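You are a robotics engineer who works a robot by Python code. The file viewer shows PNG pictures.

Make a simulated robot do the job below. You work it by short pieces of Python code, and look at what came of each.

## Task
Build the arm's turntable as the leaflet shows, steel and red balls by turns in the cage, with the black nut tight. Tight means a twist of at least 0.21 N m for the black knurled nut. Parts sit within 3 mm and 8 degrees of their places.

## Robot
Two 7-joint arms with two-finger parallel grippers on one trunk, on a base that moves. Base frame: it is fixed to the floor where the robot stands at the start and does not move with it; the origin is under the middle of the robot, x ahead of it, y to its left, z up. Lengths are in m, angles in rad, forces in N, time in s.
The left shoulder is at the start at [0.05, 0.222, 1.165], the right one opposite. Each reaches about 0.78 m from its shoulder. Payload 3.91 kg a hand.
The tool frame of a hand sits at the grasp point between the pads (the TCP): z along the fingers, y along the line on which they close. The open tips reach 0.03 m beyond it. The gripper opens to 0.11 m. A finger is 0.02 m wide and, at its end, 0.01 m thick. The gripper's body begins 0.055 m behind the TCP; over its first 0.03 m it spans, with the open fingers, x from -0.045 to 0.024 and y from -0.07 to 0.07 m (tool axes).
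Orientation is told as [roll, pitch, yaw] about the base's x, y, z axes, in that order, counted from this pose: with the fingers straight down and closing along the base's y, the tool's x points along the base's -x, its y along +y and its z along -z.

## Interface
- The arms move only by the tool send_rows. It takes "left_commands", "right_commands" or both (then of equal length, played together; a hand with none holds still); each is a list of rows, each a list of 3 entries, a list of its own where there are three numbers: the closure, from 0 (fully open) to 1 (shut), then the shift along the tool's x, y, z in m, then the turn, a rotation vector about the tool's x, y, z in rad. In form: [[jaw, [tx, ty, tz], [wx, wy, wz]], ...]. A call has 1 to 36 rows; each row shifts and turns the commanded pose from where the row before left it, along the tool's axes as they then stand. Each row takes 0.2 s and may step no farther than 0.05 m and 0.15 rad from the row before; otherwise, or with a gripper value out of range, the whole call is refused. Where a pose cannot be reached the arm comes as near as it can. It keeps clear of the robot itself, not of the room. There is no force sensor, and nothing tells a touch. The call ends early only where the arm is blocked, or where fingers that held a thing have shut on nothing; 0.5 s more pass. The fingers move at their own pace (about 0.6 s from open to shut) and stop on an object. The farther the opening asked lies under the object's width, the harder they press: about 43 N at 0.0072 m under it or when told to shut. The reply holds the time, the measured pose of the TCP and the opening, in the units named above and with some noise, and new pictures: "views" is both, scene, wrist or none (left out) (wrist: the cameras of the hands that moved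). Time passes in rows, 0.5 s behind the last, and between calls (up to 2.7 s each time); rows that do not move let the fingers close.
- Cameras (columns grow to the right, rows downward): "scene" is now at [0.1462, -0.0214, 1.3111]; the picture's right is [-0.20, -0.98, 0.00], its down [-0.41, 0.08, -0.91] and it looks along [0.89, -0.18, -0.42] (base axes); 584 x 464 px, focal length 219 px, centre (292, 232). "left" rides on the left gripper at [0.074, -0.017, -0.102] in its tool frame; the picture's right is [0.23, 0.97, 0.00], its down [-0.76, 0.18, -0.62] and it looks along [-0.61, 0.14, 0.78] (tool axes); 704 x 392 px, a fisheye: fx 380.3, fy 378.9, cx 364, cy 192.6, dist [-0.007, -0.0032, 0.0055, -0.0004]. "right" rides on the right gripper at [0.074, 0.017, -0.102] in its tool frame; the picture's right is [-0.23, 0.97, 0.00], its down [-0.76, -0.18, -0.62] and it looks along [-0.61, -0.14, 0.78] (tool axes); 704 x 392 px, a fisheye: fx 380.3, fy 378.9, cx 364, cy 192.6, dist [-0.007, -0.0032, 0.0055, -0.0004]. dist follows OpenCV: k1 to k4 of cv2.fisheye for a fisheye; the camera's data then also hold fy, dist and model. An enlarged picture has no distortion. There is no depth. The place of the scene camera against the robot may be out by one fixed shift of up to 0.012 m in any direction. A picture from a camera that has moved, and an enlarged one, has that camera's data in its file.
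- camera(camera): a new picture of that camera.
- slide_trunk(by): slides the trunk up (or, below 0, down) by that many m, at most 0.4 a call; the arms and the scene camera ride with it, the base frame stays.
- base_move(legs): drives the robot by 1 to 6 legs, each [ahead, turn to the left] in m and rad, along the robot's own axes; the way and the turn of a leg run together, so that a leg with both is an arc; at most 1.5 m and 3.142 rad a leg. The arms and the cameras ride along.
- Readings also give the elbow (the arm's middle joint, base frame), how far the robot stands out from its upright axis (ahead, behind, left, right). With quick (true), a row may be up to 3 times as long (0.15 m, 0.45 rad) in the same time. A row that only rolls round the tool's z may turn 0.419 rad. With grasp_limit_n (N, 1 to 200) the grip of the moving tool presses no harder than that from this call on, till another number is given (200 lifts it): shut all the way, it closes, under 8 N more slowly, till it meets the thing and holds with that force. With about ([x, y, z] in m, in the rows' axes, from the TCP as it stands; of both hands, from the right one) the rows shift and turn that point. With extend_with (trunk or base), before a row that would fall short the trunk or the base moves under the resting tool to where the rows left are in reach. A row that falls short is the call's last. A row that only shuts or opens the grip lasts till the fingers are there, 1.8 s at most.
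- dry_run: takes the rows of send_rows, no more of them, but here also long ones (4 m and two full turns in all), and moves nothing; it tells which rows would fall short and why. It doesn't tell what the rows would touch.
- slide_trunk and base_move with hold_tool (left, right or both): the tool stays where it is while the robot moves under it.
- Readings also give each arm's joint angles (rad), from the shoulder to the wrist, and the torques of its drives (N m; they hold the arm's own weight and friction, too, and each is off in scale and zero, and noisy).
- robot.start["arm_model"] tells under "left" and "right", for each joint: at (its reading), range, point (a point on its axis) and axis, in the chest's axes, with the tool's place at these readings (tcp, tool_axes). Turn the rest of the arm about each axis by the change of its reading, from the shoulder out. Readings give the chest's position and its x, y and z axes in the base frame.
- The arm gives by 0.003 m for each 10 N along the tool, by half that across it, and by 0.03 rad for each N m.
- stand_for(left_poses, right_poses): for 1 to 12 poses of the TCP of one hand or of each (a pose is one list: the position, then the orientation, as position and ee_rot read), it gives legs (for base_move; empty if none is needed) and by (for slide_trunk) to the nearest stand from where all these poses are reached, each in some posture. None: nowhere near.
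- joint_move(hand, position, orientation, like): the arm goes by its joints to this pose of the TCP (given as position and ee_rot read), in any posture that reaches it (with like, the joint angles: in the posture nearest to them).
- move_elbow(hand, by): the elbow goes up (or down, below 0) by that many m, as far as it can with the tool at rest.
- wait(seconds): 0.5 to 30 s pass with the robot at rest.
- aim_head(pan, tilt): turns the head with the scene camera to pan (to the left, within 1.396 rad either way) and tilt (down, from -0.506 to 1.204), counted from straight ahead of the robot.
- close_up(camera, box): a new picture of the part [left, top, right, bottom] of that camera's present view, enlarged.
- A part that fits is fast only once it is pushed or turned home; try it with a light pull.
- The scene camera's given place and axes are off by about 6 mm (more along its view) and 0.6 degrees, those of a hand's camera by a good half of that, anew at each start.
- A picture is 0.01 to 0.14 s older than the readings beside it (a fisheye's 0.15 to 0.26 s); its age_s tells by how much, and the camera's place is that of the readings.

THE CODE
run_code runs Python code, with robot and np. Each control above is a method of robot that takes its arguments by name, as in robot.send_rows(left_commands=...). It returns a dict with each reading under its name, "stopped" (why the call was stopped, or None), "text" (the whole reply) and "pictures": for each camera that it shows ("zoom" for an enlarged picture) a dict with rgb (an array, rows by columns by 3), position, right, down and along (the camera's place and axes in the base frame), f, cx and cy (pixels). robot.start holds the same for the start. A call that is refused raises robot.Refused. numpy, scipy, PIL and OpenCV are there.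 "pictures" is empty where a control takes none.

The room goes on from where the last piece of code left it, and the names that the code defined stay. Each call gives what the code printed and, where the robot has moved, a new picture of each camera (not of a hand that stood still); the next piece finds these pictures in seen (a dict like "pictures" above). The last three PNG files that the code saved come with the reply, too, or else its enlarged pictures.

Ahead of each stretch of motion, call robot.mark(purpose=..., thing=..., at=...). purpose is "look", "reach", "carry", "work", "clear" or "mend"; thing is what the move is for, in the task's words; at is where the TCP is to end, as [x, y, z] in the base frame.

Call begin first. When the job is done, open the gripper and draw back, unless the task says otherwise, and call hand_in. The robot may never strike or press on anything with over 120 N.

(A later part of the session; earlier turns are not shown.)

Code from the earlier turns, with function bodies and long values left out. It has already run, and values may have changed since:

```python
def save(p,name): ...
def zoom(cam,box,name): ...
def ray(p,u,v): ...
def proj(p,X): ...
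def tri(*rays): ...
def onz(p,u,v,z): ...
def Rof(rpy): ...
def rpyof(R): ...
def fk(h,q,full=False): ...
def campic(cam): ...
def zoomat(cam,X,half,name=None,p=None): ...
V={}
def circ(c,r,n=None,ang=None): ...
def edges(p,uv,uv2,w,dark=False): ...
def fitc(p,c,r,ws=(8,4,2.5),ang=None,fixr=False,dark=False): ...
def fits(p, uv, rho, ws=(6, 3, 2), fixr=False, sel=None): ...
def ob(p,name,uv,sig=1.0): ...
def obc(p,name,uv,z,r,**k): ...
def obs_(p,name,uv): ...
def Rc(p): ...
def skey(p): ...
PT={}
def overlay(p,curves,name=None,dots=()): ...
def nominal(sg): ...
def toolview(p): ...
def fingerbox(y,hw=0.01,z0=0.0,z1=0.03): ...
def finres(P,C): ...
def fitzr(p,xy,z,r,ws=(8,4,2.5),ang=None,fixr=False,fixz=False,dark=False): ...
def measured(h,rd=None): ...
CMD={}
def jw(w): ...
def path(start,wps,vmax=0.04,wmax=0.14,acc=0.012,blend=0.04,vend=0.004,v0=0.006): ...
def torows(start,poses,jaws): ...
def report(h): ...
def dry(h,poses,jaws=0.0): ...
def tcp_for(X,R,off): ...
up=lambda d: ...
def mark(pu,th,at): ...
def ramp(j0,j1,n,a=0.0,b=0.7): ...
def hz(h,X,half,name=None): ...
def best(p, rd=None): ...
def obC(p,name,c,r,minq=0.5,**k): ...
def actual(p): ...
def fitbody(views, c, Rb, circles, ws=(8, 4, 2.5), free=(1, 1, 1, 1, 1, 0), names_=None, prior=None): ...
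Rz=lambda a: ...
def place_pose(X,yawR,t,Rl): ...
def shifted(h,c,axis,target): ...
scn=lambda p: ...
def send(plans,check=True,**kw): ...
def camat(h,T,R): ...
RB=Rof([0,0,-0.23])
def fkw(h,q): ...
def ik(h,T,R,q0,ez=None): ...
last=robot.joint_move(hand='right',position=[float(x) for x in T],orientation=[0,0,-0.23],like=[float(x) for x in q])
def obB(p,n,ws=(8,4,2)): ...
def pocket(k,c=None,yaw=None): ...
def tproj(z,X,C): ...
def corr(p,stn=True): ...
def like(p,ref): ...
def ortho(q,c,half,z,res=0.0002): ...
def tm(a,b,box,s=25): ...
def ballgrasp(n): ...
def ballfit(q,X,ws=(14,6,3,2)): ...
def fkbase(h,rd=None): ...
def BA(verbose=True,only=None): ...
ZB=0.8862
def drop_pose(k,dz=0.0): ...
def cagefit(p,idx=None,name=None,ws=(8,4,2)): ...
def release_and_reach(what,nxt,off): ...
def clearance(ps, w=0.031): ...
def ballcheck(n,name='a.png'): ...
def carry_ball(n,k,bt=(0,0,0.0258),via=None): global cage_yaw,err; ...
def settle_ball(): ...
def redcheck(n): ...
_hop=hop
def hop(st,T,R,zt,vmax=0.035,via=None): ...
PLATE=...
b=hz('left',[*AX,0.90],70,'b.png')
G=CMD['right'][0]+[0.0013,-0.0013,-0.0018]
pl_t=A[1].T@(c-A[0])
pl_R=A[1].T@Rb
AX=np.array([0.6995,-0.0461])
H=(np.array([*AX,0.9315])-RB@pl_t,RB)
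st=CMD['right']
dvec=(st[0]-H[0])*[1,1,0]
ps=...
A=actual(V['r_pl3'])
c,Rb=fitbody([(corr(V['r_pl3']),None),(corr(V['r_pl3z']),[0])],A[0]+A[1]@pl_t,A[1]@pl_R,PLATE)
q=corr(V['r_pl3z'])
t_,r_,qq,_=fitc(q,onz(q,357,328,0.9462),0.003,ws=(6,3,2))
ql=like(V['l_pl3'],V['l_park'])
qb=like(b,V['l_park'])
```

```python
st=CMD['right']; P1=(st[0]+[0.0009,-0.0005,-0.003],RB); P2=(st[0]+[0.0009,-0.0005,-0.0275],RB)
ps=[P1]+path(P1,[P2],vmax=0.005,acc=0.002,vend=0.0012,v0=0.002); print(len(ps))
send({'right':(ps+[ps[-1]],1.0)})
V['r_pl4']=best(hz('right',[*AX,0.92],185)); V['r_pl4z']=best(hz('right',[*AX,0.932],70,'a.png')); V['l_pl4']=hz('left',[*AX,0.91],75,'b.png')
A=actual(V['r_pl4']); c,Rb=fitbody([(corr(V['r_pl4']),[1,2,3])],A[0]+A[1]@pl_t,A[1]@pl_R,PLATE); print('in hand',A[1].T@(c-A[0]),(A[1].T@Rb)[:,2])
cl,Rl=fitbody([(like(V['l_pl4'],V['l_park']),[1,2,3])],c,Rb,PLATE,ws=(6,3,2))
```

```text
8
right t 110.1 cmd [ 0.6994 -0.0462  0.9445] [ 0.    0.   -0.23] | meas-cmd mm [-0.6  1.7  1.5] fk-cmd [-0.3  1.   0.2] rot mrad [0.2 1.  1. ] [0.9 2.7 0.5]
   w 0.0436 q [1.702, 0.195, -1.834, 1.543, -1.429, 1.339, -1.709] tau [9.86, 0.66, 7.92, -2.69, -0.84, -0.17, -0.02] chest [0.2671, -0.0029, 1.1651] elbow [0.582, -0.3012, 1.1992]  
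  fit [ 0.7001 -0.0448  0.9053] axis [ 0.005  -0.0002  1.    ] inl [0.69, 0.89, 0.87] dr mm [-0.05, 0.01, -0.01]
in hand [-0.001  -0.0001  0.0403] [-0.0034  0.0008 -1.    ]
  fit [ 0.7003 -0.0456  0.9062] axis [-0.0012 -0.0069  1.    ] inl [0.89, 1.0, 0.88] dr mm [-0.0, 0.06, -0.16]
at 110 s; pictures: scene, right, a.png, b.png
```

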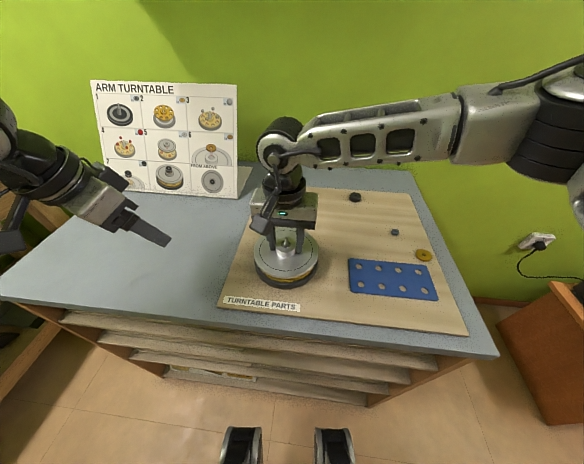

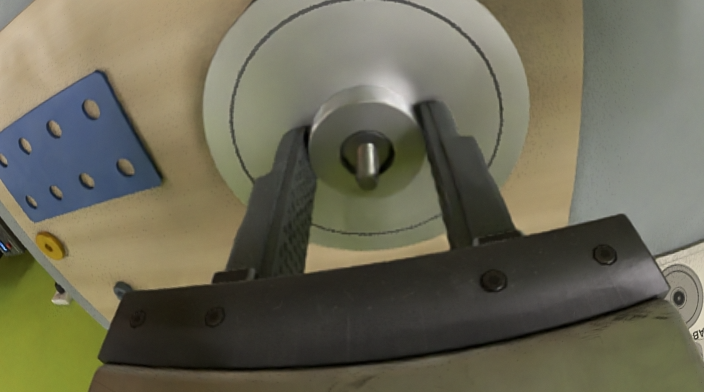

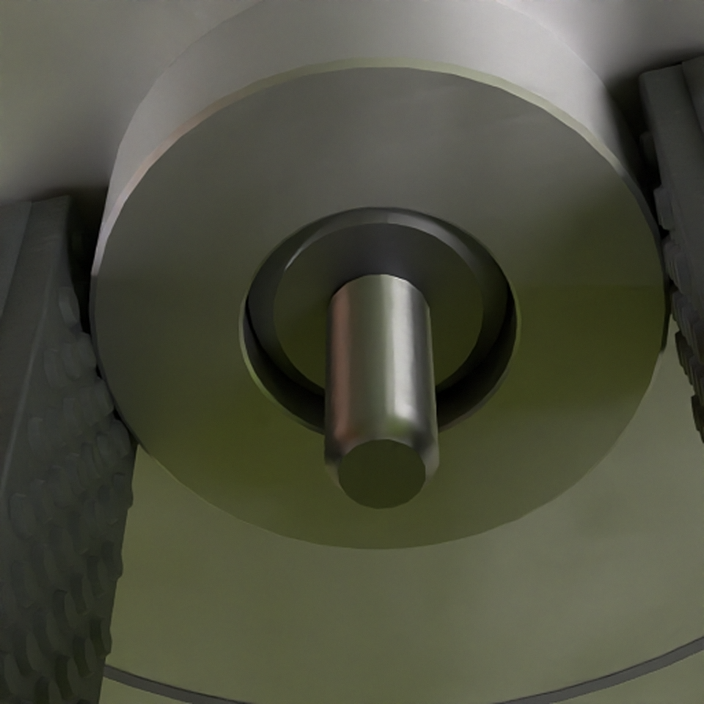

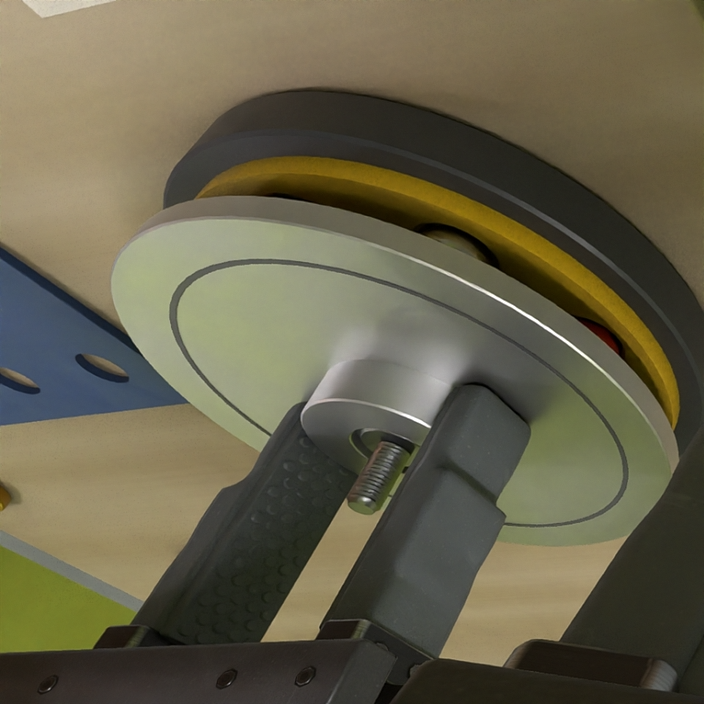

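```python
st=CMD['right']; T=st[0]+[-0.0002,-0.0004,-0.0022]
send({'right':([((st[0]+T)/2,RB),(T,RB)],1.0)})
st=CMD['right']; mark('clear','top plate',st[0])
send({'right':([st],[jw(0.056)])})
G=np.array([*PT['washer'][:2],0.9010])
mark('reach','washer',G)
ps=path(st,[(st[0]+up(0.058),RB),(G+up(0.05),RB),(G,RB)],blend=[0.018,0.03],vmax=0.04,acc=0.008,vend=0.002,v0=0.005); ps.append(ps[-1])
print(np.array([p for p,R in ps]))
send({'right':(ps,ramp(jw(0.056),jw(0.046),len(ps),0.3,0.5))})
V['r_w1']=best(hz('right',PT['washer'],90,'a.png'))
WASH=[([0,0,0.005],0.0054,np.linspace(-1.7,1.3,40)),([0,0,0.0047],0.0167,np.linspace(-1.7,1.3,60)),([0,0,0.005],0.0163,np.linspace(2.0,3.9,50)),([0,0,0.0005],0.017,np.linspace(2.0,3.9,50))]
c,Rb=fitbody([(corr(V['r_w1']),None)],[*PT['washer'][:2],0.8686],np.eye(3),WASH,ws=(12,5,2.5),free=(1,1,1,0,0,0),names_=['a.png']); A=actual(V['r_w1']); print('in hand',A[1].T@(c-A[0]))
V['l_pl5']=hz('left',[*AX,0.91],75,'b.png')
cl,Rl=fitbody([(like(V['l_pl5'],V['l_park']),[1,2,3])],cl,Rl,PLATE,ws=(8,3,2))
V['l_w1']=hz('left',PT['washer'],26,'c.png')
```

```text
right t 110.8 cmd [ 0.6992 -0.0466  0.9423] [ 0.    0.   -0.23] | meas-cmd mm [-0.  -0.6  2.6] fk-cmd [-0.7  0.6  1.6] rot mrad [ 0.5 -2.2  1. ] [ 0.4 -2.2 -0.4]
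   w 0.0436 q [1.702, 0.199, -1.836, 1.552, -1.436, 1.335, -1.702] tau [7.86, 0.79, 5.06, -1.27, -0.1, 0.3, -0.04] chest [0.2672, -0.0029, 1.1651] elbow [0.5795, -0.3, 1.1971]  
right t 111.4 cmd [ 0.6992 -0.0466  0.9423] [ 0.    0.   -0.23] | meas-cmd mm [-0.1 -0.5  1.3] fk-cmd [-0.1 -0.5  0.3] rot mrad [-1.9 -3.7 -3. ] [-0.5 -4.  -0.7]
   w 0.0555 q [1.7, 0.201, -1.838, 1.552, -1.44, 1.333, -1.703] tau [8.09, 0.74, 5.28, -0.87, -0.1, -0.02, 0.0] chest [0.267, -0.0029, 1.1651] elbow [0.58, -0.3007, 1.1991]  
[[ 0.6992 -0.0466  0.9508]
 [ 0.6992 -0.0466  0.9667]
 [ 0.6992 -0.0477  0.9899]
 [ 0.6979 -0.0747  0.9959]
 [ 0.6962 -0.1115  0.9901]
 [ 0.6943 -0.1495  0.9841]
 [ 0.6925 -0.1874  0.9782]
 [ 0.6907 -0.2254  0.9722]
 [ 0.6889 -0.2633  0.9663]
 [ 0.6872 -0.2984  0.9608]
 [ 0.6858 -0.3284  0.9561]
 [ 0.6847 -0.3518  0.9475]
 [ 0.6843 -0.3606  0.9301]
 [ 0.6843 -0.3609  0.9152]
 [ 0.6843 -0.3609  0.9055]
 [ 0.6843 -0.3609  0.901 ]
 [ 0.6843 -0.3609  0.901 ]]
right t 115.0 cmd [ 0.6843 -0.3609  0.901 ] [ 0.    0.   -0.23] | meas-cmd mm [ 0.2 -0.7  1.7] fk-cmd [ 0.9 -1.1  1.9] rot mrad [-2.4 -1.5  2. ] [-1.3 -0.5 -1.1]
   w 0.0478 q [1.674, 1.007, -1.946, 1.682, -1.548, 1.279, -2.36] tau [7.3, -0.7, 6.89, -1.02, -0.08, -0.03, -0.04] chest [0.2685, -0.0038, 1.1647] elbow [0.4402, -0.4873, 1.1766]  
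  fit [ 0.6848 -0.3608  0.8685] axis [0. 0. 1.] inl [0.46, 1.0, 0.82, 0.61] dr mm [-0.11, 0.02, 0.03, -0.08]
in hand [0.0009 0.0009 0.0343]
  fit [ 0.7004 -0.0471  0.904 ] axis [0.0013 0.002  1.    ] inl [0.98, 0.95, 0.76] dr mm [-0.02, -0.0, -0.03]
at 115 s; pictures: scene, right, a.png, b.png, c.png
```

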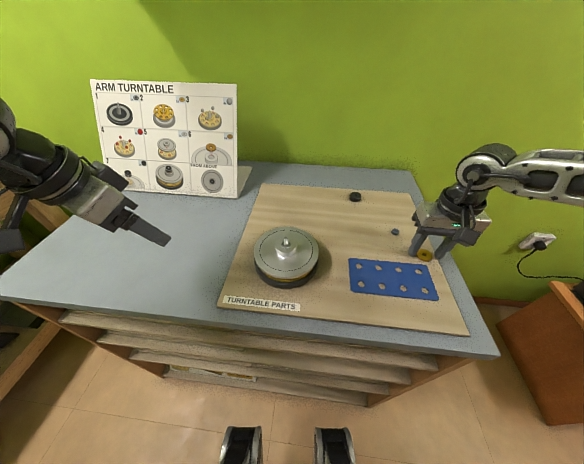

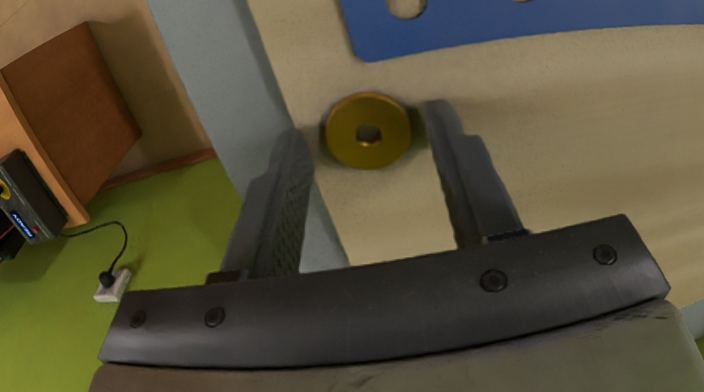

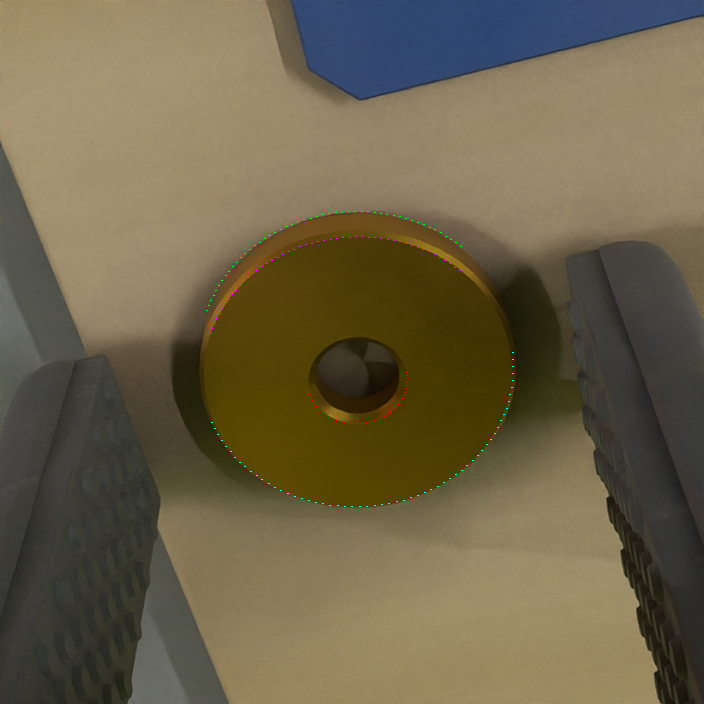

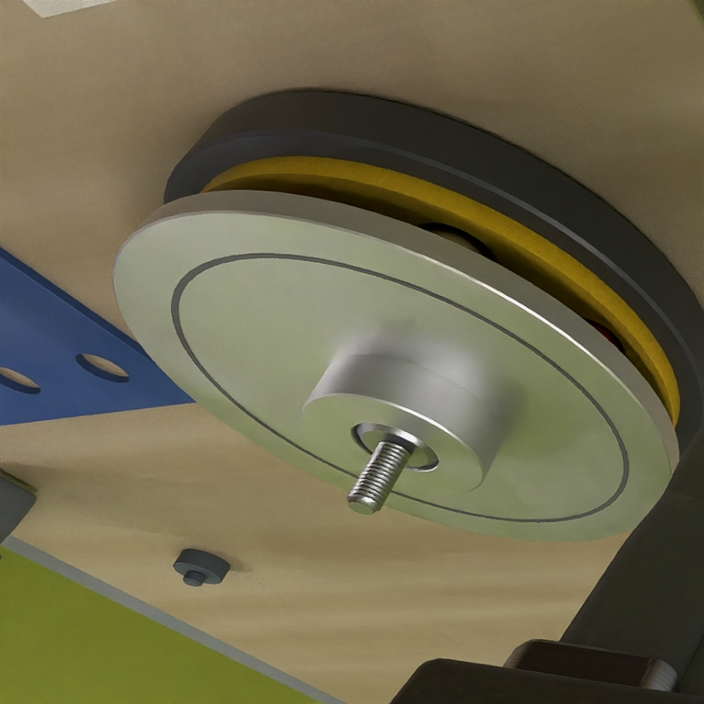

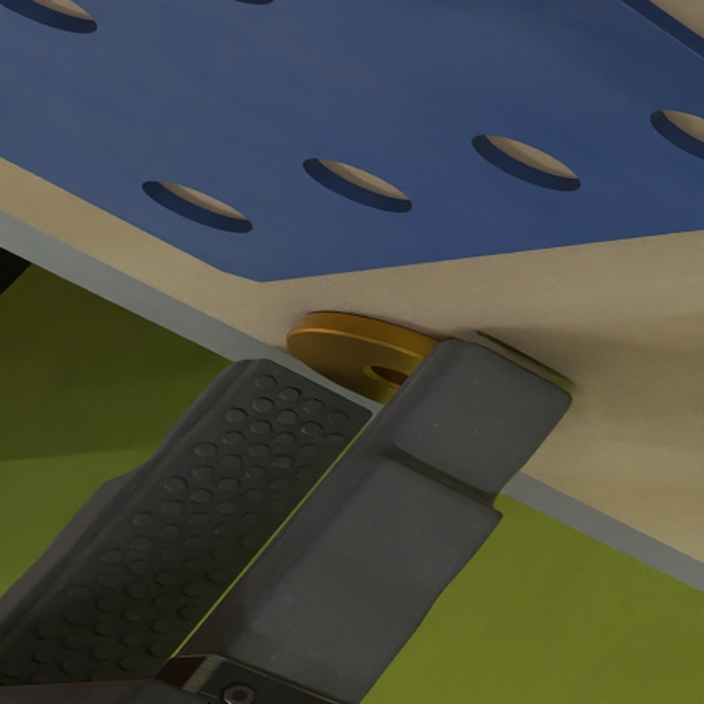

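```python
st=CMD['right']; G=st[0]+[-0.0006,0.0009,-0.0038]
send({'right':([(st[0]*0.35+G*0.65,RB),(G,RB),(G,RB)],[jw(0.042),jw(0.042),1.0])},grasp_limit_n=22)
assert 0.029<last['right_grip_width']<0.036
V['r_w2']=best(hz('right',PT['washer'],90))
c,Rb=fitbody([(corr(V['r_w2']),None)],c,np.eye(3),WASH,ws=(12,5,2.5),free=(1,1,1,0,0,0),names_=['a.png']); A=actual(V['r_w2']); w_t=A[1].T@(c-A[0]); print('in hand',w_t)
V['l_w2']=hz('left',PT['washer'],26,'b.png'); z=hz('scene',PT['washer'],24,'c.png')
```

```text
right t 116.2 cmd [ 0.6837 -0.36    0.8972] [ 0.    0.   -0.23] | meas-cmd mm [ 1.  -0.6  3.8] fk-cmd [ 1.3 -0.1  2.9] rot mrad [-0.7 -2.9 -3. ] [-1.2 -3.2 -0.2]
   w 0.0327 q [1.667, 1.005, -1.946, 1.686, -1.555, 1.271, -2.353] tau [6.47, -1.39, 5.63, -0.48, -0.09, -0.09, 0.04] chest [0.2682, -0.0036, 1.1648] elbow [0.4373, -0.4876, 1.1736]  
  fit [ 0.6852 -0.3602  0.8695] axis [0. 0. 1.] inl [0.69, 0.76, 0.92, 0.73] dr mm [-0.08, 0.04, 0.05, -0.07]
in hand [-0.0002 -0.0001  0.0309]
at 116 s; pictures: scene, right, a.png, b.png, c.png
```

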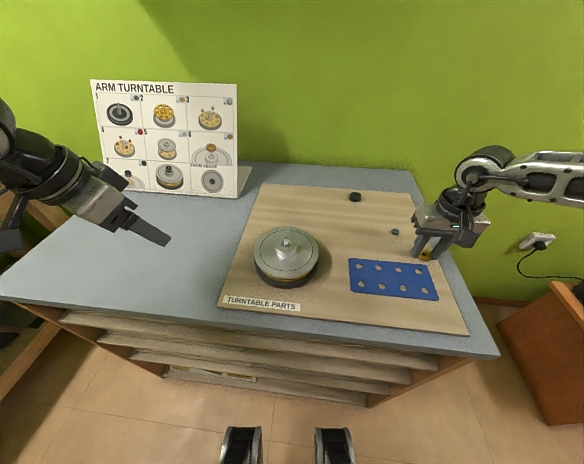

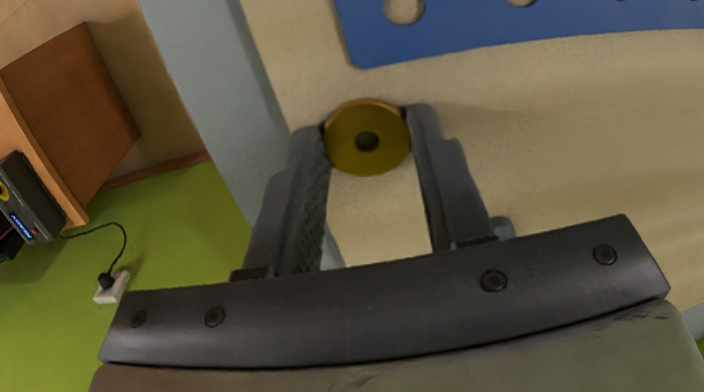

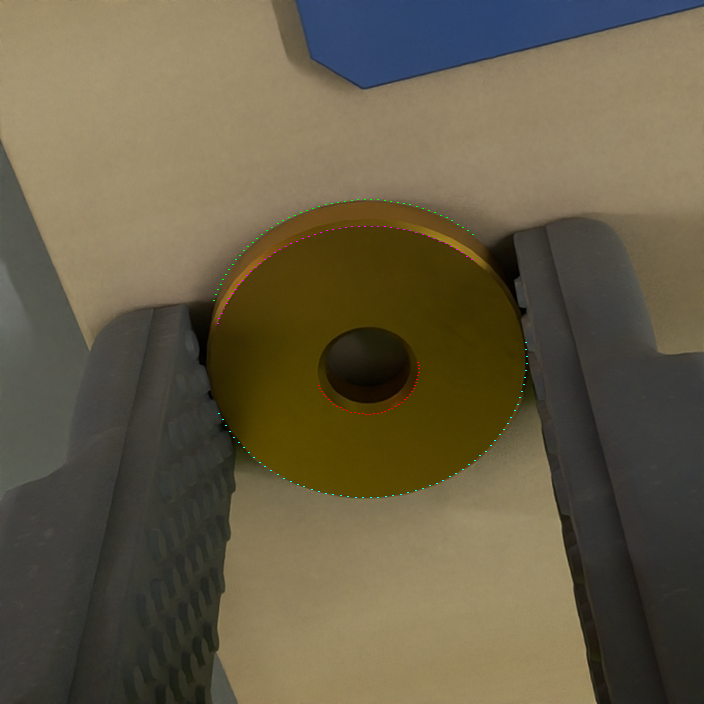

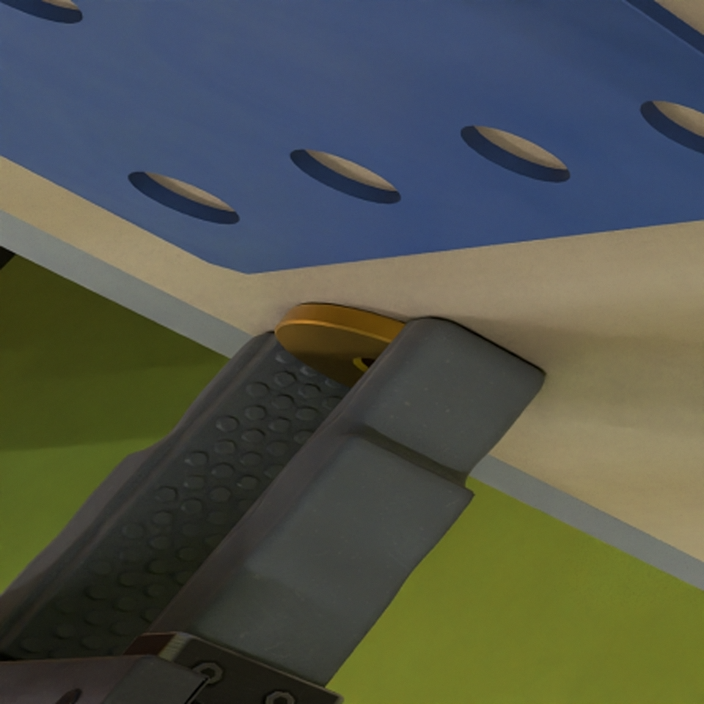

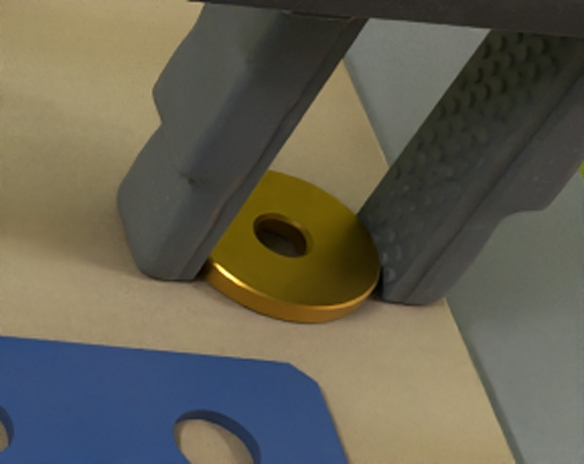

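```python
H=(np.array([*AX,0.9495])-RB@w_t-[-0.0003,0.0005,0.0008],RB); st=CMD['right']
mark('carry','washer',H[0]-up(0.023))
ps=path(st,[(st[0]+up(0.055),RB),(H[0]+up(0.022),RB),H],blend=[0.035,0.011],vmax=0.038,acc=0.008,vend=0.002,v0=0.005)
print(np.array([np.r_[np.linalg.norm((p+R@w_t)[:2]-AX),(p+R@w_t)[2]] for p,R in ps]).T)
send({'right':(ps+[ps[-1]],1.0)})
def washlook():
    global c,Rb,cp,A
    V['r_w3']=best(hz('right',[*AX,0.948],90)); V['r_w3w']=best(hz('right',[*AX,0.925],170)); A=actual(V['r_w3'])
    c,Rb=fitbody([(corr(V['r_w3']),None)],A[0]+A[1]@w_t,np.eye(3),WASH,ws=(6,3,2),free=(1,1,1,1,1,0),names_=['a.png']); print('in hand',A[1].T@(c-A[0]))
    cp,Rp=fitbody([(corr(V['r_w3w']),[2,3])],[*AX,0.9042],np.eye(3),PLATE,ws=(8,3,2),free=(1,1,1,0,0,0)); print('plate-washer',cp-c)
    V['l_w3']=hz('left',[*AX,0.945],30,'b.png'); V['s_w3']=hz('scene',[*AX,0.945],22,'c.png')
washlook()
```

```text
[[0.3144 0.3144 0.307  0.2778 0.2407 0.2036 0.1665 0.1293 0.0928 0.0611 0.0348 0.0139 0.001  0.0006 0.0006]
 [0.8751 0.8918 0.9145 0.927  0.9329 0.9387 0.9446 0.9504 0.9562 0.9612 0.9653 0.9686 0.9636 0.9534 0.9487]]
right t 119.6 cmd [ 0.6996 -0.0465  0.9796] [ 0.    0.   -0.23] | meas-cmd mm [ 0.2  0.4 -0.2] fk-cmd [ 1.2 -0.1 -0.3] rot mrad [-0.9 -3.9 -0. ] [-0.8 -5.3 -1.3]
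   w 0.0326 q [1.765, 0.206, -1.799, 1.55, -1.379, 1.389, -1.716] tau [8.89, 1.03, 7.1, -1.44, -0.04, 0.0, 0.0] chest [0.2676, -0.0023, 1.1657] elbow [0.577, -0.3016, 1.2203]  
  fit [ 0.7019 -0.0468  0.9475] axis [-0.0274  0.0017  0.9996] inl [1.0, 0.86, 0.83, 1.0] dr mm [-0.03, 0.01, 0.03, -0.04]
in hand [-0.0012 -0.0002  0.0324]
  fit [ 0.7005 -0.0464  0.903 ] axis [0. 0. 1.] inl [0.97, 0.9] dr mm [0.01, 0.01]
plate-washer [-0.0014  0.0004 -0.0445]
at 120 s; pictures: scene, right, a.png, b.png, c.png
```

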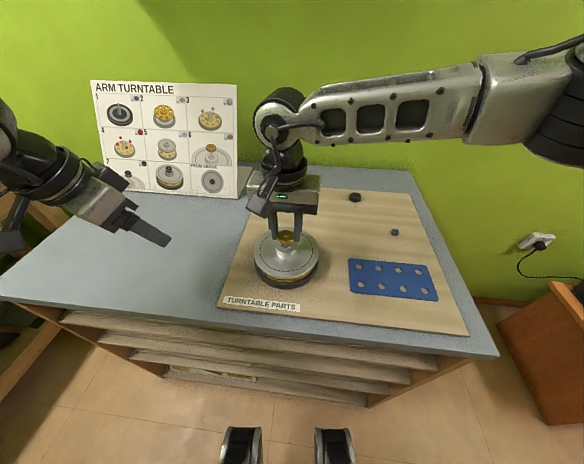

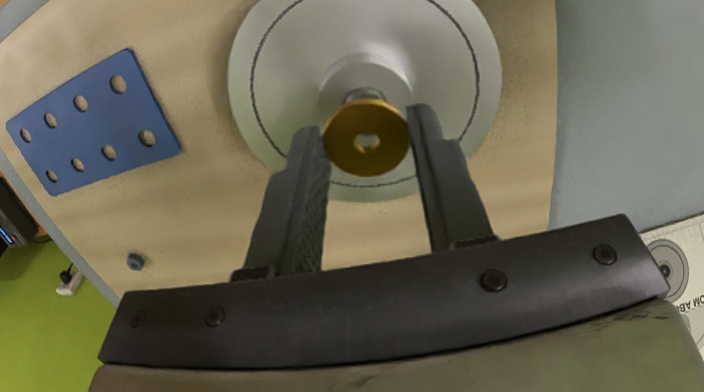

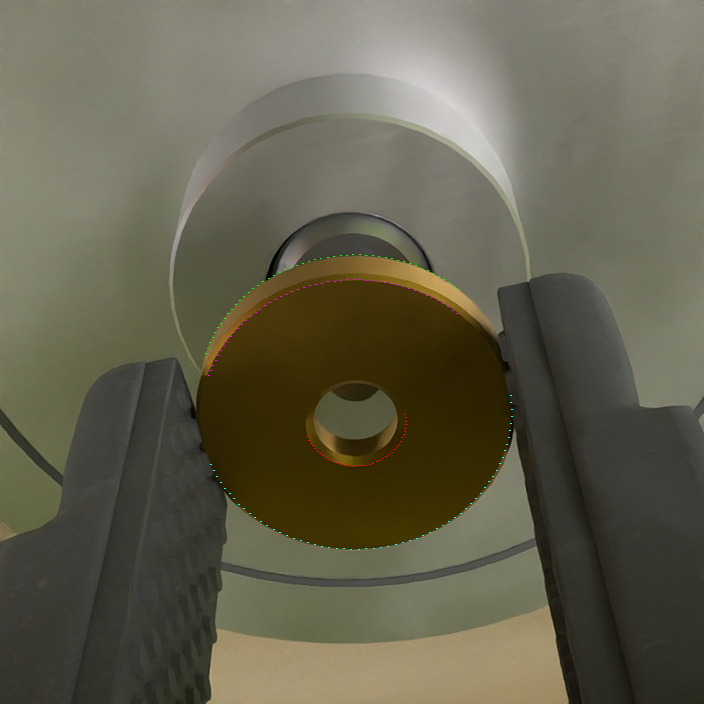

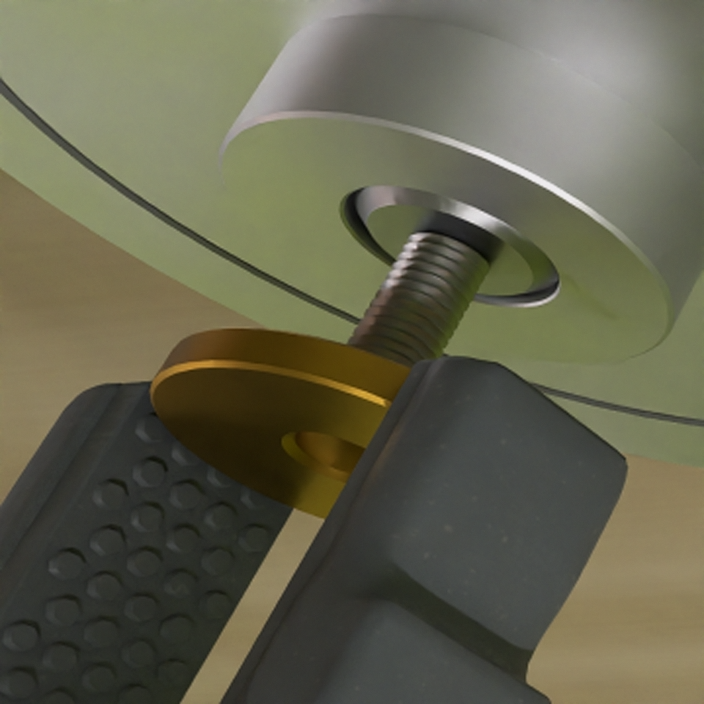

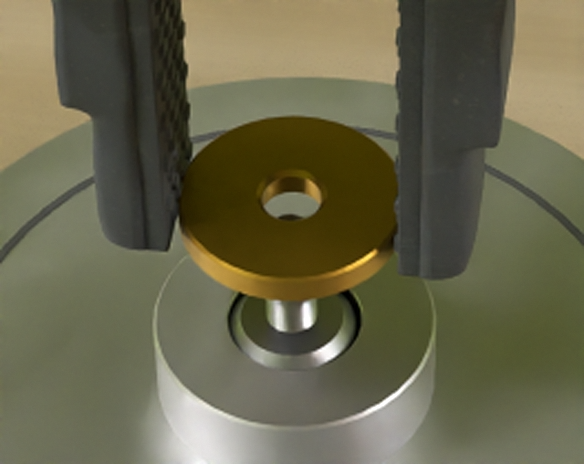

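```python
def rel(views):
    # views: (picture, fitted reference point, fitted moving point): triangulate moving minus reference
    rs=[]
    for q,ref,mv in views:
        d=mv-q['position']; rs.append((q['position']-ref,d/np.linalg.norm(d)))
    return tri(*rs)
ZH=0.9262
ql=like(V['l_w3'],V['l_park']); qr=corr(V['r_w3']); qs=scn(V['s_w3'])
rl=fitc(ql,onz(ql,450,247,ZH),0.008,ws=(8,4,2.5)); print(rl); rl2=fitc(ql,rl[0],0.0213,ws=(6,3,2.5)); print(rl2)
ml=fitc(ql,onz(ql,332,455,0.954),0.0163,ws=(14,6,3),ang=np.linspace(2.0,4.8,60),fixr=True); print(ml)
rr_=fitc(qr,[*cp[:2],cp[2]+0.022],0.0213,ws=(5,3,2),ang=np.linspace(1.1,4.9,70),fixr=True); print(rr_)
rr2=fitc(qr,rr_[0],0.008,ws=(5,3,2),ang=np.linspace(2.2,3.6,40),fixr=True); print(rr2)
mr=c+Rb@[0,0,0.005]
overlay(ql,[circ(rl[0],0.008),circ(rl2[0],rl2[1]),circ(ml[0],0.0163),circ(ml[0],0.0054),rl[0]+np.outer(np.linspace(0,0.035,40),[0,0,1])],'a.png',dots=[ml[0]])
overlay(qr,[circ(rr2[0],0.008),circ(rr_[0],0.0213),circ(rr2[0]+up(0.02),0.003),circ(rr2[0]+up(0.019),0.004)],'b.png',dots=[mr])
print(rel([(ql,rl[0],ml[0]),(qr,rr2[0],mr)]))
```

```text
(array([ 0.7006, -0.0476,  0.9262]), np.float64(0.007968484635740288), 0.8285714285714286, 70)
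(array([ 0.7004, -0.0471,  0.9262]), np.float64(0.021452175881687588), 0.9310344827586207, 58)
(array([ 0.7011, -0.0468,  0.954 ]), 0.0163, 0.7894736842105263, 57)
(array([ 0.7002, -0.0464,  0.925 ]), 0.0213, 0.84, 50)
(array([ 0.7006, -0.0461,  0.925 ]), 0.008, 1.0, 40)
(array([ 0.0012, -0.0008,  0.0271]), [0.00017917878712073702, 0.00017917878712074643])
at 120 s; pictures: a.png, b.png
```

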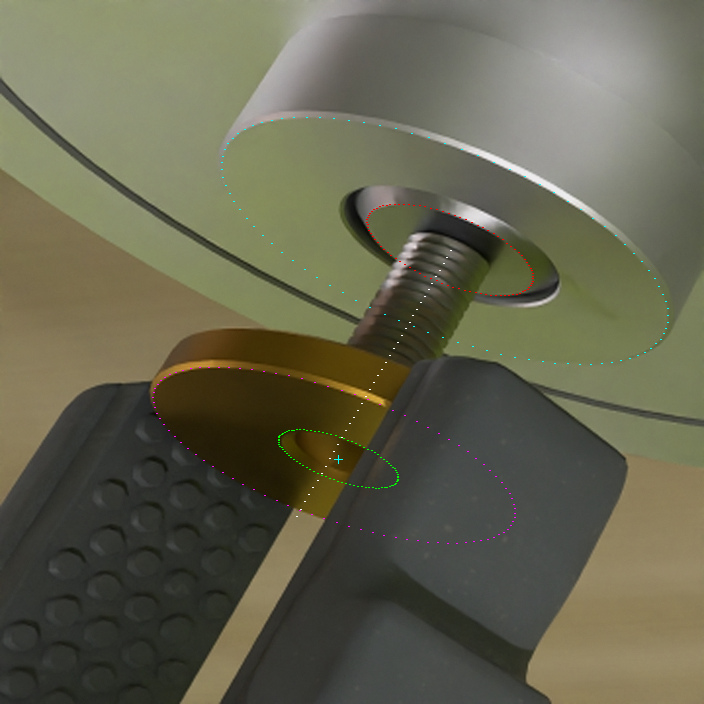

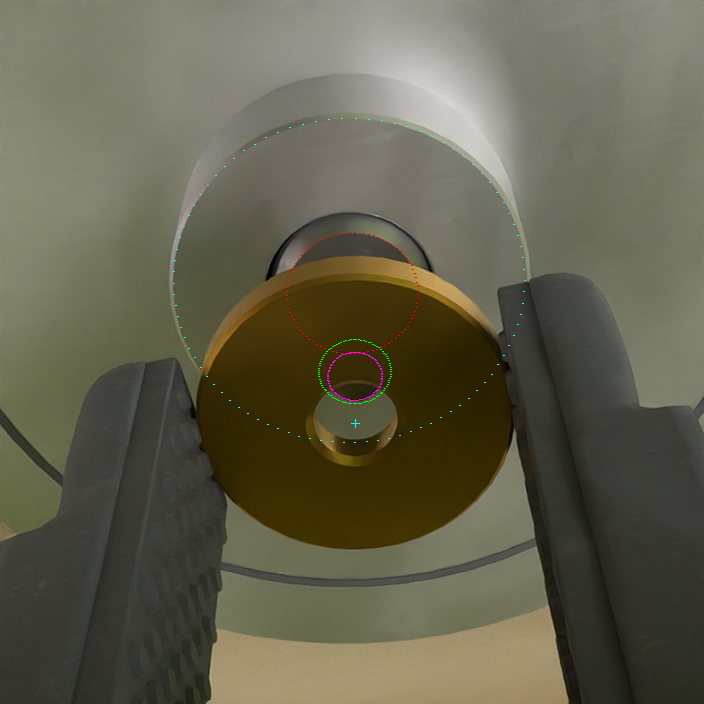

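```python
st=CMD['right']; d=np.array([-0.0012,0.0006,0])
ps=[(st[0]+d+up(-z),RB) for z in (0.0006,0.002,0.004,0.006,0.0075)]
send({'right':(ps,1.0)})
w_t=np.array([-0.0008,-0.0002,0.0318])
washlook()
```

```text
right t 121.0 cmd [ 0.6984 -0.0459  0.9721] [ 0.    0.   -0.23] | meas-cmd mm [1.1 1.9 1.5] fk-cmd [ 0.7  0.6 -0.7] rot mrad [-4.8 -3.  -1. ] [-5.2 -1.6 -3.2]
   w 0.0326 q [1.752, 0.199, -1.808, 1.55, -1.389, 1.381, -1.707] tau [8.55, -1.01, 7.31, -1.57, 0.22, -0.39, -0.04] chest [0.2674, -0.0025, 1.1657] elbow [0.5788, -0.3039, 1.214]  
  fit [ 0.7004 -0.0452  0.9404] axis [-0.0242  0.0094  0.9997] inl [0.89, 0.96, 0.93, 0.94] dr mm [-0.05, 0.0, 0.02, -0.02]
in hand [-0.0011 -0.0002  0.0323]
  fit [ 0.7004 -0.0463  0.9037] axis [0. 0. 1.] inl [0.99, 0.95] dr mm [0.0, 0.0]
plate-washer [-0.     -0.0011 -0.0367]
at 121 s; pictures: scene, right, a.png, b.png, c.png
```

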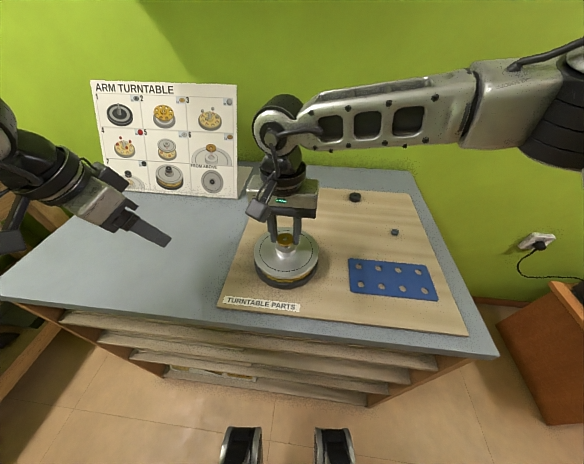

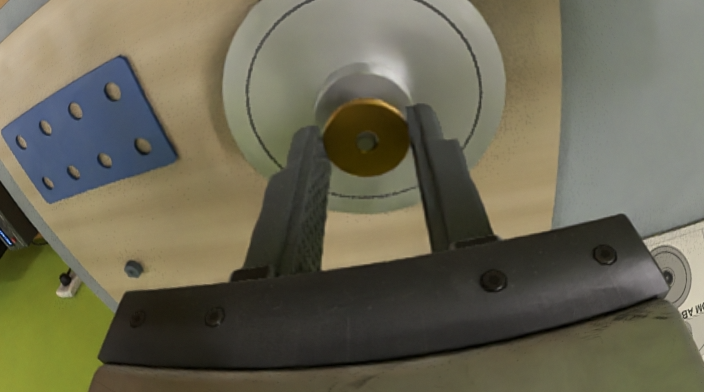

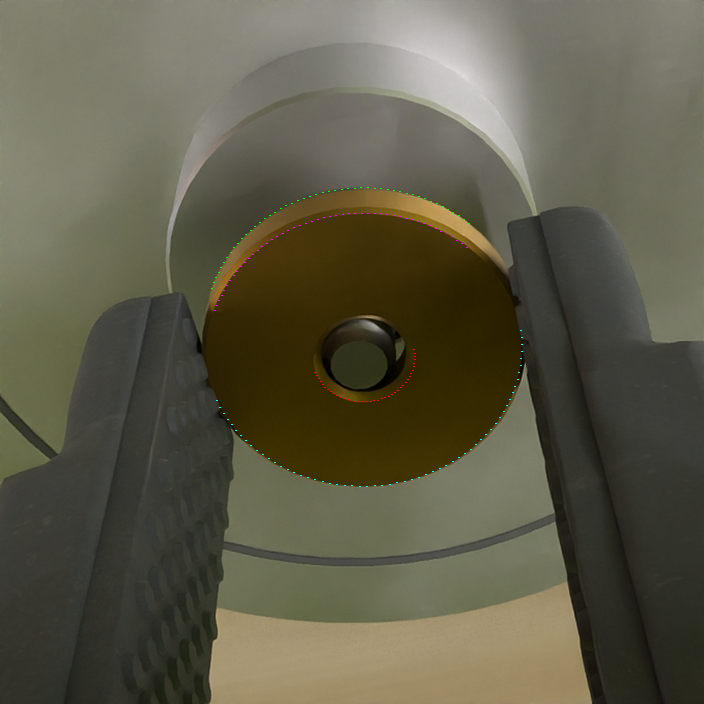

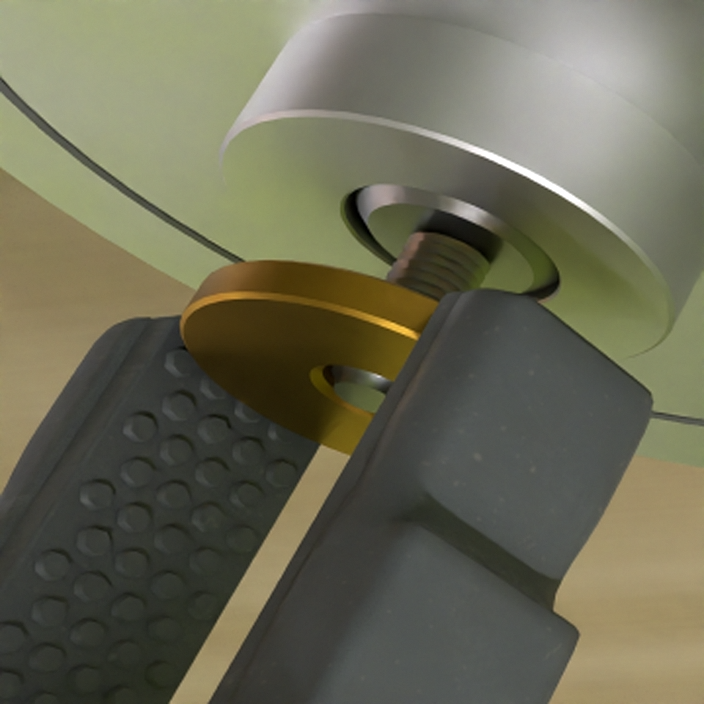

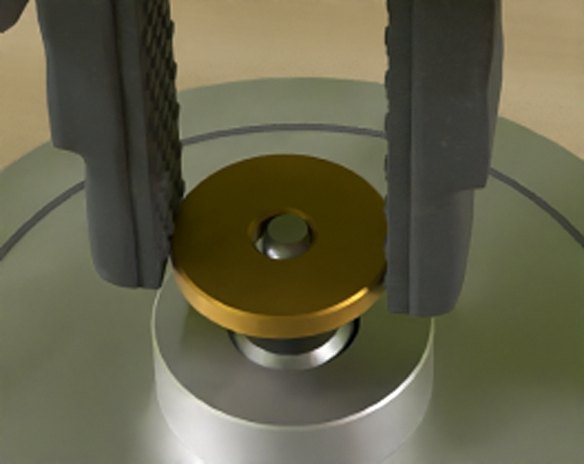

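```python
st=CMD['right']; d=np.array([0.0,-0.0009,0])
ps=[(st[0]+d+up(-z),RB) for z in (0.002,0.0055,0.009,0.012,0.014,0.015)]
send({'right':(ps,1.0)})
washlook()
for pit,yw_ in ((0.18,-0.15),(0.2,-0.15),(0.22,-0.15),(0.22,-0.23)):
    RN=Rof([0,-pit,yw_]); G=tcp_for([*PT['nut'][:2],0.8686+0.0035],RN,[0.001,0,0.03]); st=CMD['right']
    ps=path(st,[(st[0]+up(0.04),RB),(G+up(0.055),RN),(G,RN)],blend=[0.014,0.03],vmax=0.04,acc=0.008,vend=0.002,v0=0.005); dry('right',ps)
    print(ik('right',G,RN,np.array([1.55,0.3,-1.8,0.6,-1.45,1.25,-2.7]),1.14))
```

```text
right t 122.4 cmd [ 0.6984 -0.0468  0.9571] [ 0.    0.   -0.23] | meas-cmd mm [-0.2  0.3  2. ] fk-cmd [-0.   0.2  0. ] rot mrad [ 2.2 -3.6 -1. ] [-0.5 -4.5 -0.7]
   w 0.0327 q [1.728, 0.204, -1.824, 1.559, -1.415, 1.353, -1.703] tau [8.18, 0.29, 5.52, -1.29, 0.22, 0.54, -0.06] chest [0.2674, -0.0021, 1.1657] elbow [0.5788, -0.303, 1.2067]  
  fit [ 0.6995 -0.0472  0.9257] axis [-0.0273  0.0043  0.9996] inl [0.74, 0.94, 0.88, 0.96] dr mm [-0.05, 0.0, 0.03, -0.01]
in hand [-0.0013 -0.0003  0.0325]
  fit [ 0.6998 -0.047   0.9017] axis [0. 0. 1.] inl [1.0, 0.98] dr mm [0.0, 0.01]
plate-washer [ 0.0003  0.0001 -0.024 ]
15 every row is in reach
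(array([ 1.5135,  0.1246, -1.9626,  0.3942, -1.2743,  1.1955, -2.8423]), np.float64(4.365559037675316e-06))
15 every row is in reach
(array([ 1.5074,  0.174 , -1.8691,  0.4876, -1.3955,  1.1838, -2.7836]), np.float64(1.0976210241745768e-06))
15 every row is in reach
(array([ 1.5045,  0.2108, -1.8288,  0.5607, -1.4608,  1.1685, -2.7379]), np.float64(2.4865048092765215e-07))
15 every row is in reach
(array([ 1.5049,  0.1999, -1.834 ,  0.5522, -1.4726,  1.1758, -2.6511]), np.float64(1.306154273628124e-07))
at 122 s; pictures: scene, right, a.png, b.png, c.png
```

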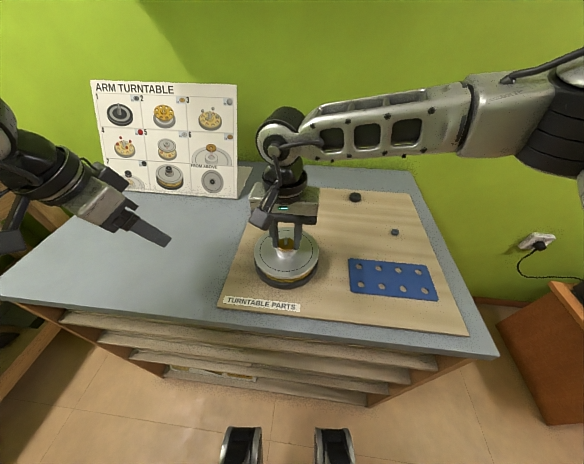

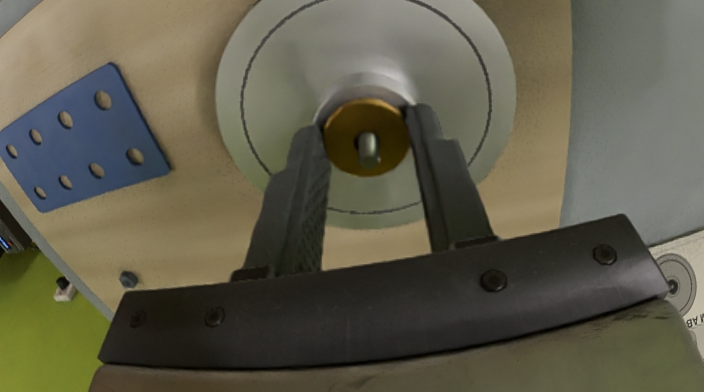

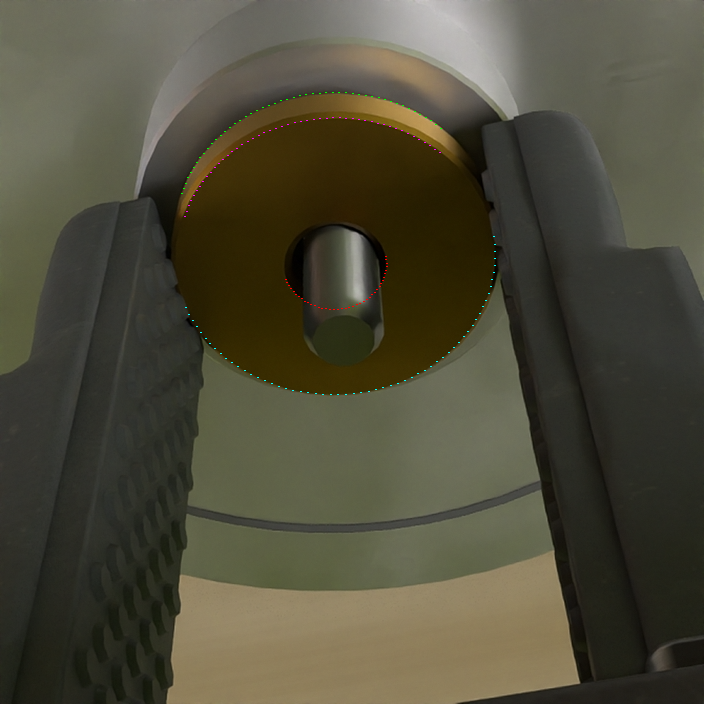

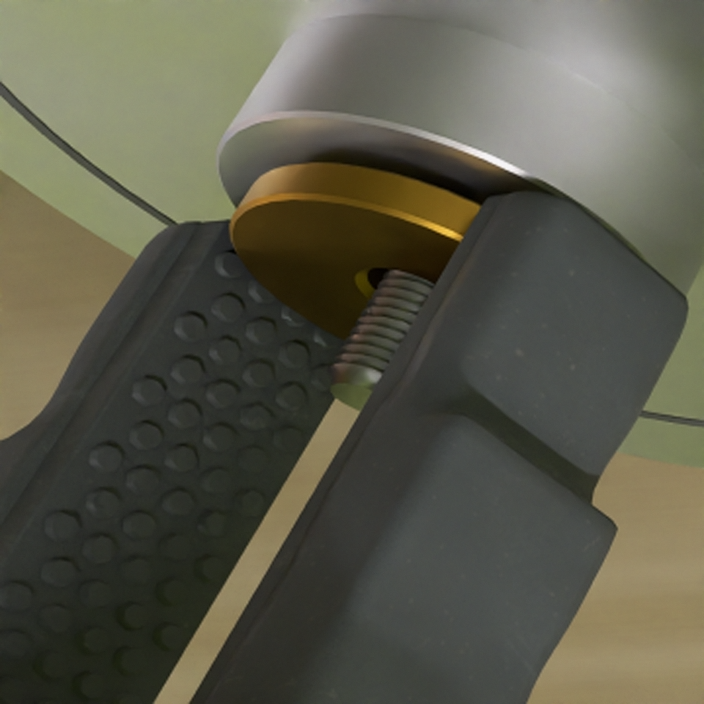

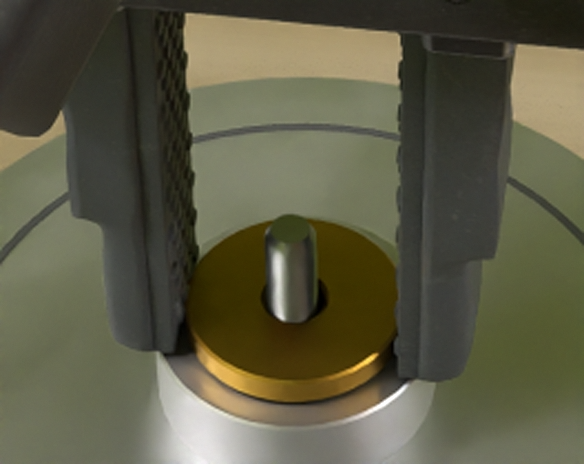

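```python
st=CMD['right']; T=st[0]+[0,0.0004,-0.001]
mark('clear','washer',T)
send({'right':([(T,RB),(T,RB)],[1.0,jw(0.046)])})
RN=Rof([0,-0.2,-0.15]); G=tcp_for([*PT['nut'][:2],0.8686+0.0045],RN,[0.001,0,0.03]); st=CMD['right']
mark('reach','black nut',G)
ps=path(st,[(st[0]+up(0.045),RB),(G+up(0.05),RN),(G,RN)],blend=[0.014,0.03],vmax=0.04,acc=0.008,vend=0.002,v0=0.005); ps.append(ps[-1])
print(np.array([np.r_[np.linalg.norm(p[:2]-AX),p[2]-0.03] for p,R in ps]).T)
send({'right':(ps,jw(0.046))})
NUT=[([0,0,0.014],0.00435,None),([0,0,0.014],0.015,np.linspace(1.9,4.0,50)),([0,0,0.013],0.016,np.linspace(-1.5,1.2,60)),([0,0,0.013],0.016,np.linspace(1.9,4.0,50)),([0,0,0.0007],0.016,np.linspace(2.0,3.9,50))]
V['r_n1']=best(hz('right',PT['nut']-up(0.005),90,'a.png')); A=actual(V['r_n1'])
c,Rb=fitbody([(corr(V['r_n1']),[0,2,4])],PT['nut']-up(0.014),np.eye(3),NUT,ws=(20,10,5),free=(1,1,0,0,0,0))
c,Rb=fitbody([(corr(V['r_n1']),None)],c,np.eye(3),NUT,ws=(5,2.5),free=(1,1,1,0,0,0),names_=['a.png']); print('in hand',A[1].T@(c-A[0]),'tool',A[0])
V['l_w5']=hz('left',[*AX,0.935],30,'b.png'); V['s_w5']=hz('scene',[*AX,0.935],22); z=hz('left',PT['nut'],22,'c.png')
```

```text
right t 123.0 cmd [ 0.6984 -0.0464  0.9561] [ 0.    0.   -0.23] | meas-cmd mm [-0.8  0.6 -1.6] fk-cmd [-0.6  0.4 -1.8] rot mrad [ 0.3 -3.1 -1. ] [-0.7 -3.6  0.8]
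   w 0.0461 q [1.723, 0.202, -1.827, 1.559, -1.419, 1.349, -1.702] tau [9.26, 0.08, 7.12, -1.67, -0.06, 0.02, -0.01] chest [0.2675, -0.0023, 1.1656] elbow [0.5782, -0.3026, 1.2002]  
[[0.0011 0.0011 0.0101 0.0416 0.0796 0.1184 0.1572 0.196  0.2326 0.2639 0.2887 0.299  0.2993 0.2993 0.2993 0.2993]
 [0.9349 0.9514 0.9692 0.9643 0.9582 0.9519 0.9457 0.9394 0.9335 0.9284 0.9204 0.9029 0.8875 0.8774 0.8727 0.8727]]
right t 126.5 cmd [ 0.902  -0.2665  0.9027] [-0.   -0.2  -0.15] | meas-cmd mm [ 0.3 -0.8 -1.7] fk-cmd [ 0.1 -0.2 -2. ] rot mrad [ 1.7  4.8 -1.8] [1.5 4.2 1.4]
   w 0.0461 q [1.482, 0.171, -1.773, 0.468, -1.482, 1.21, -2.794] tau [11.49, -0.23, 3.13, -1.13, -0.13, -0.16, 0.02] chest [0.2676, -0.0022, 1.1657] elbow [0.5816, -0.2934, 1.1362]  
  fit [ 0.9077 -0.2663  0.8688] axis [0. 0. 1.] inl [1.0, 0.1, 0.0] dr mm [-0.02, -0.18, -0.37]
  fit [ 0.9089 -0.2667  0.8675] axis [0. 0. 1.] inl [1.0, 1.0, 0.85, 1.0, 0.33] dr mm [0.03, 0.0, -0.02, 0.03, -0.1]
in hand [0.0001 0.0012 0.0343] tool [ 0.9022 -0.2669  0.9012]
at 126 s; pictures: scene, right, a.png, b.png, c.png
```

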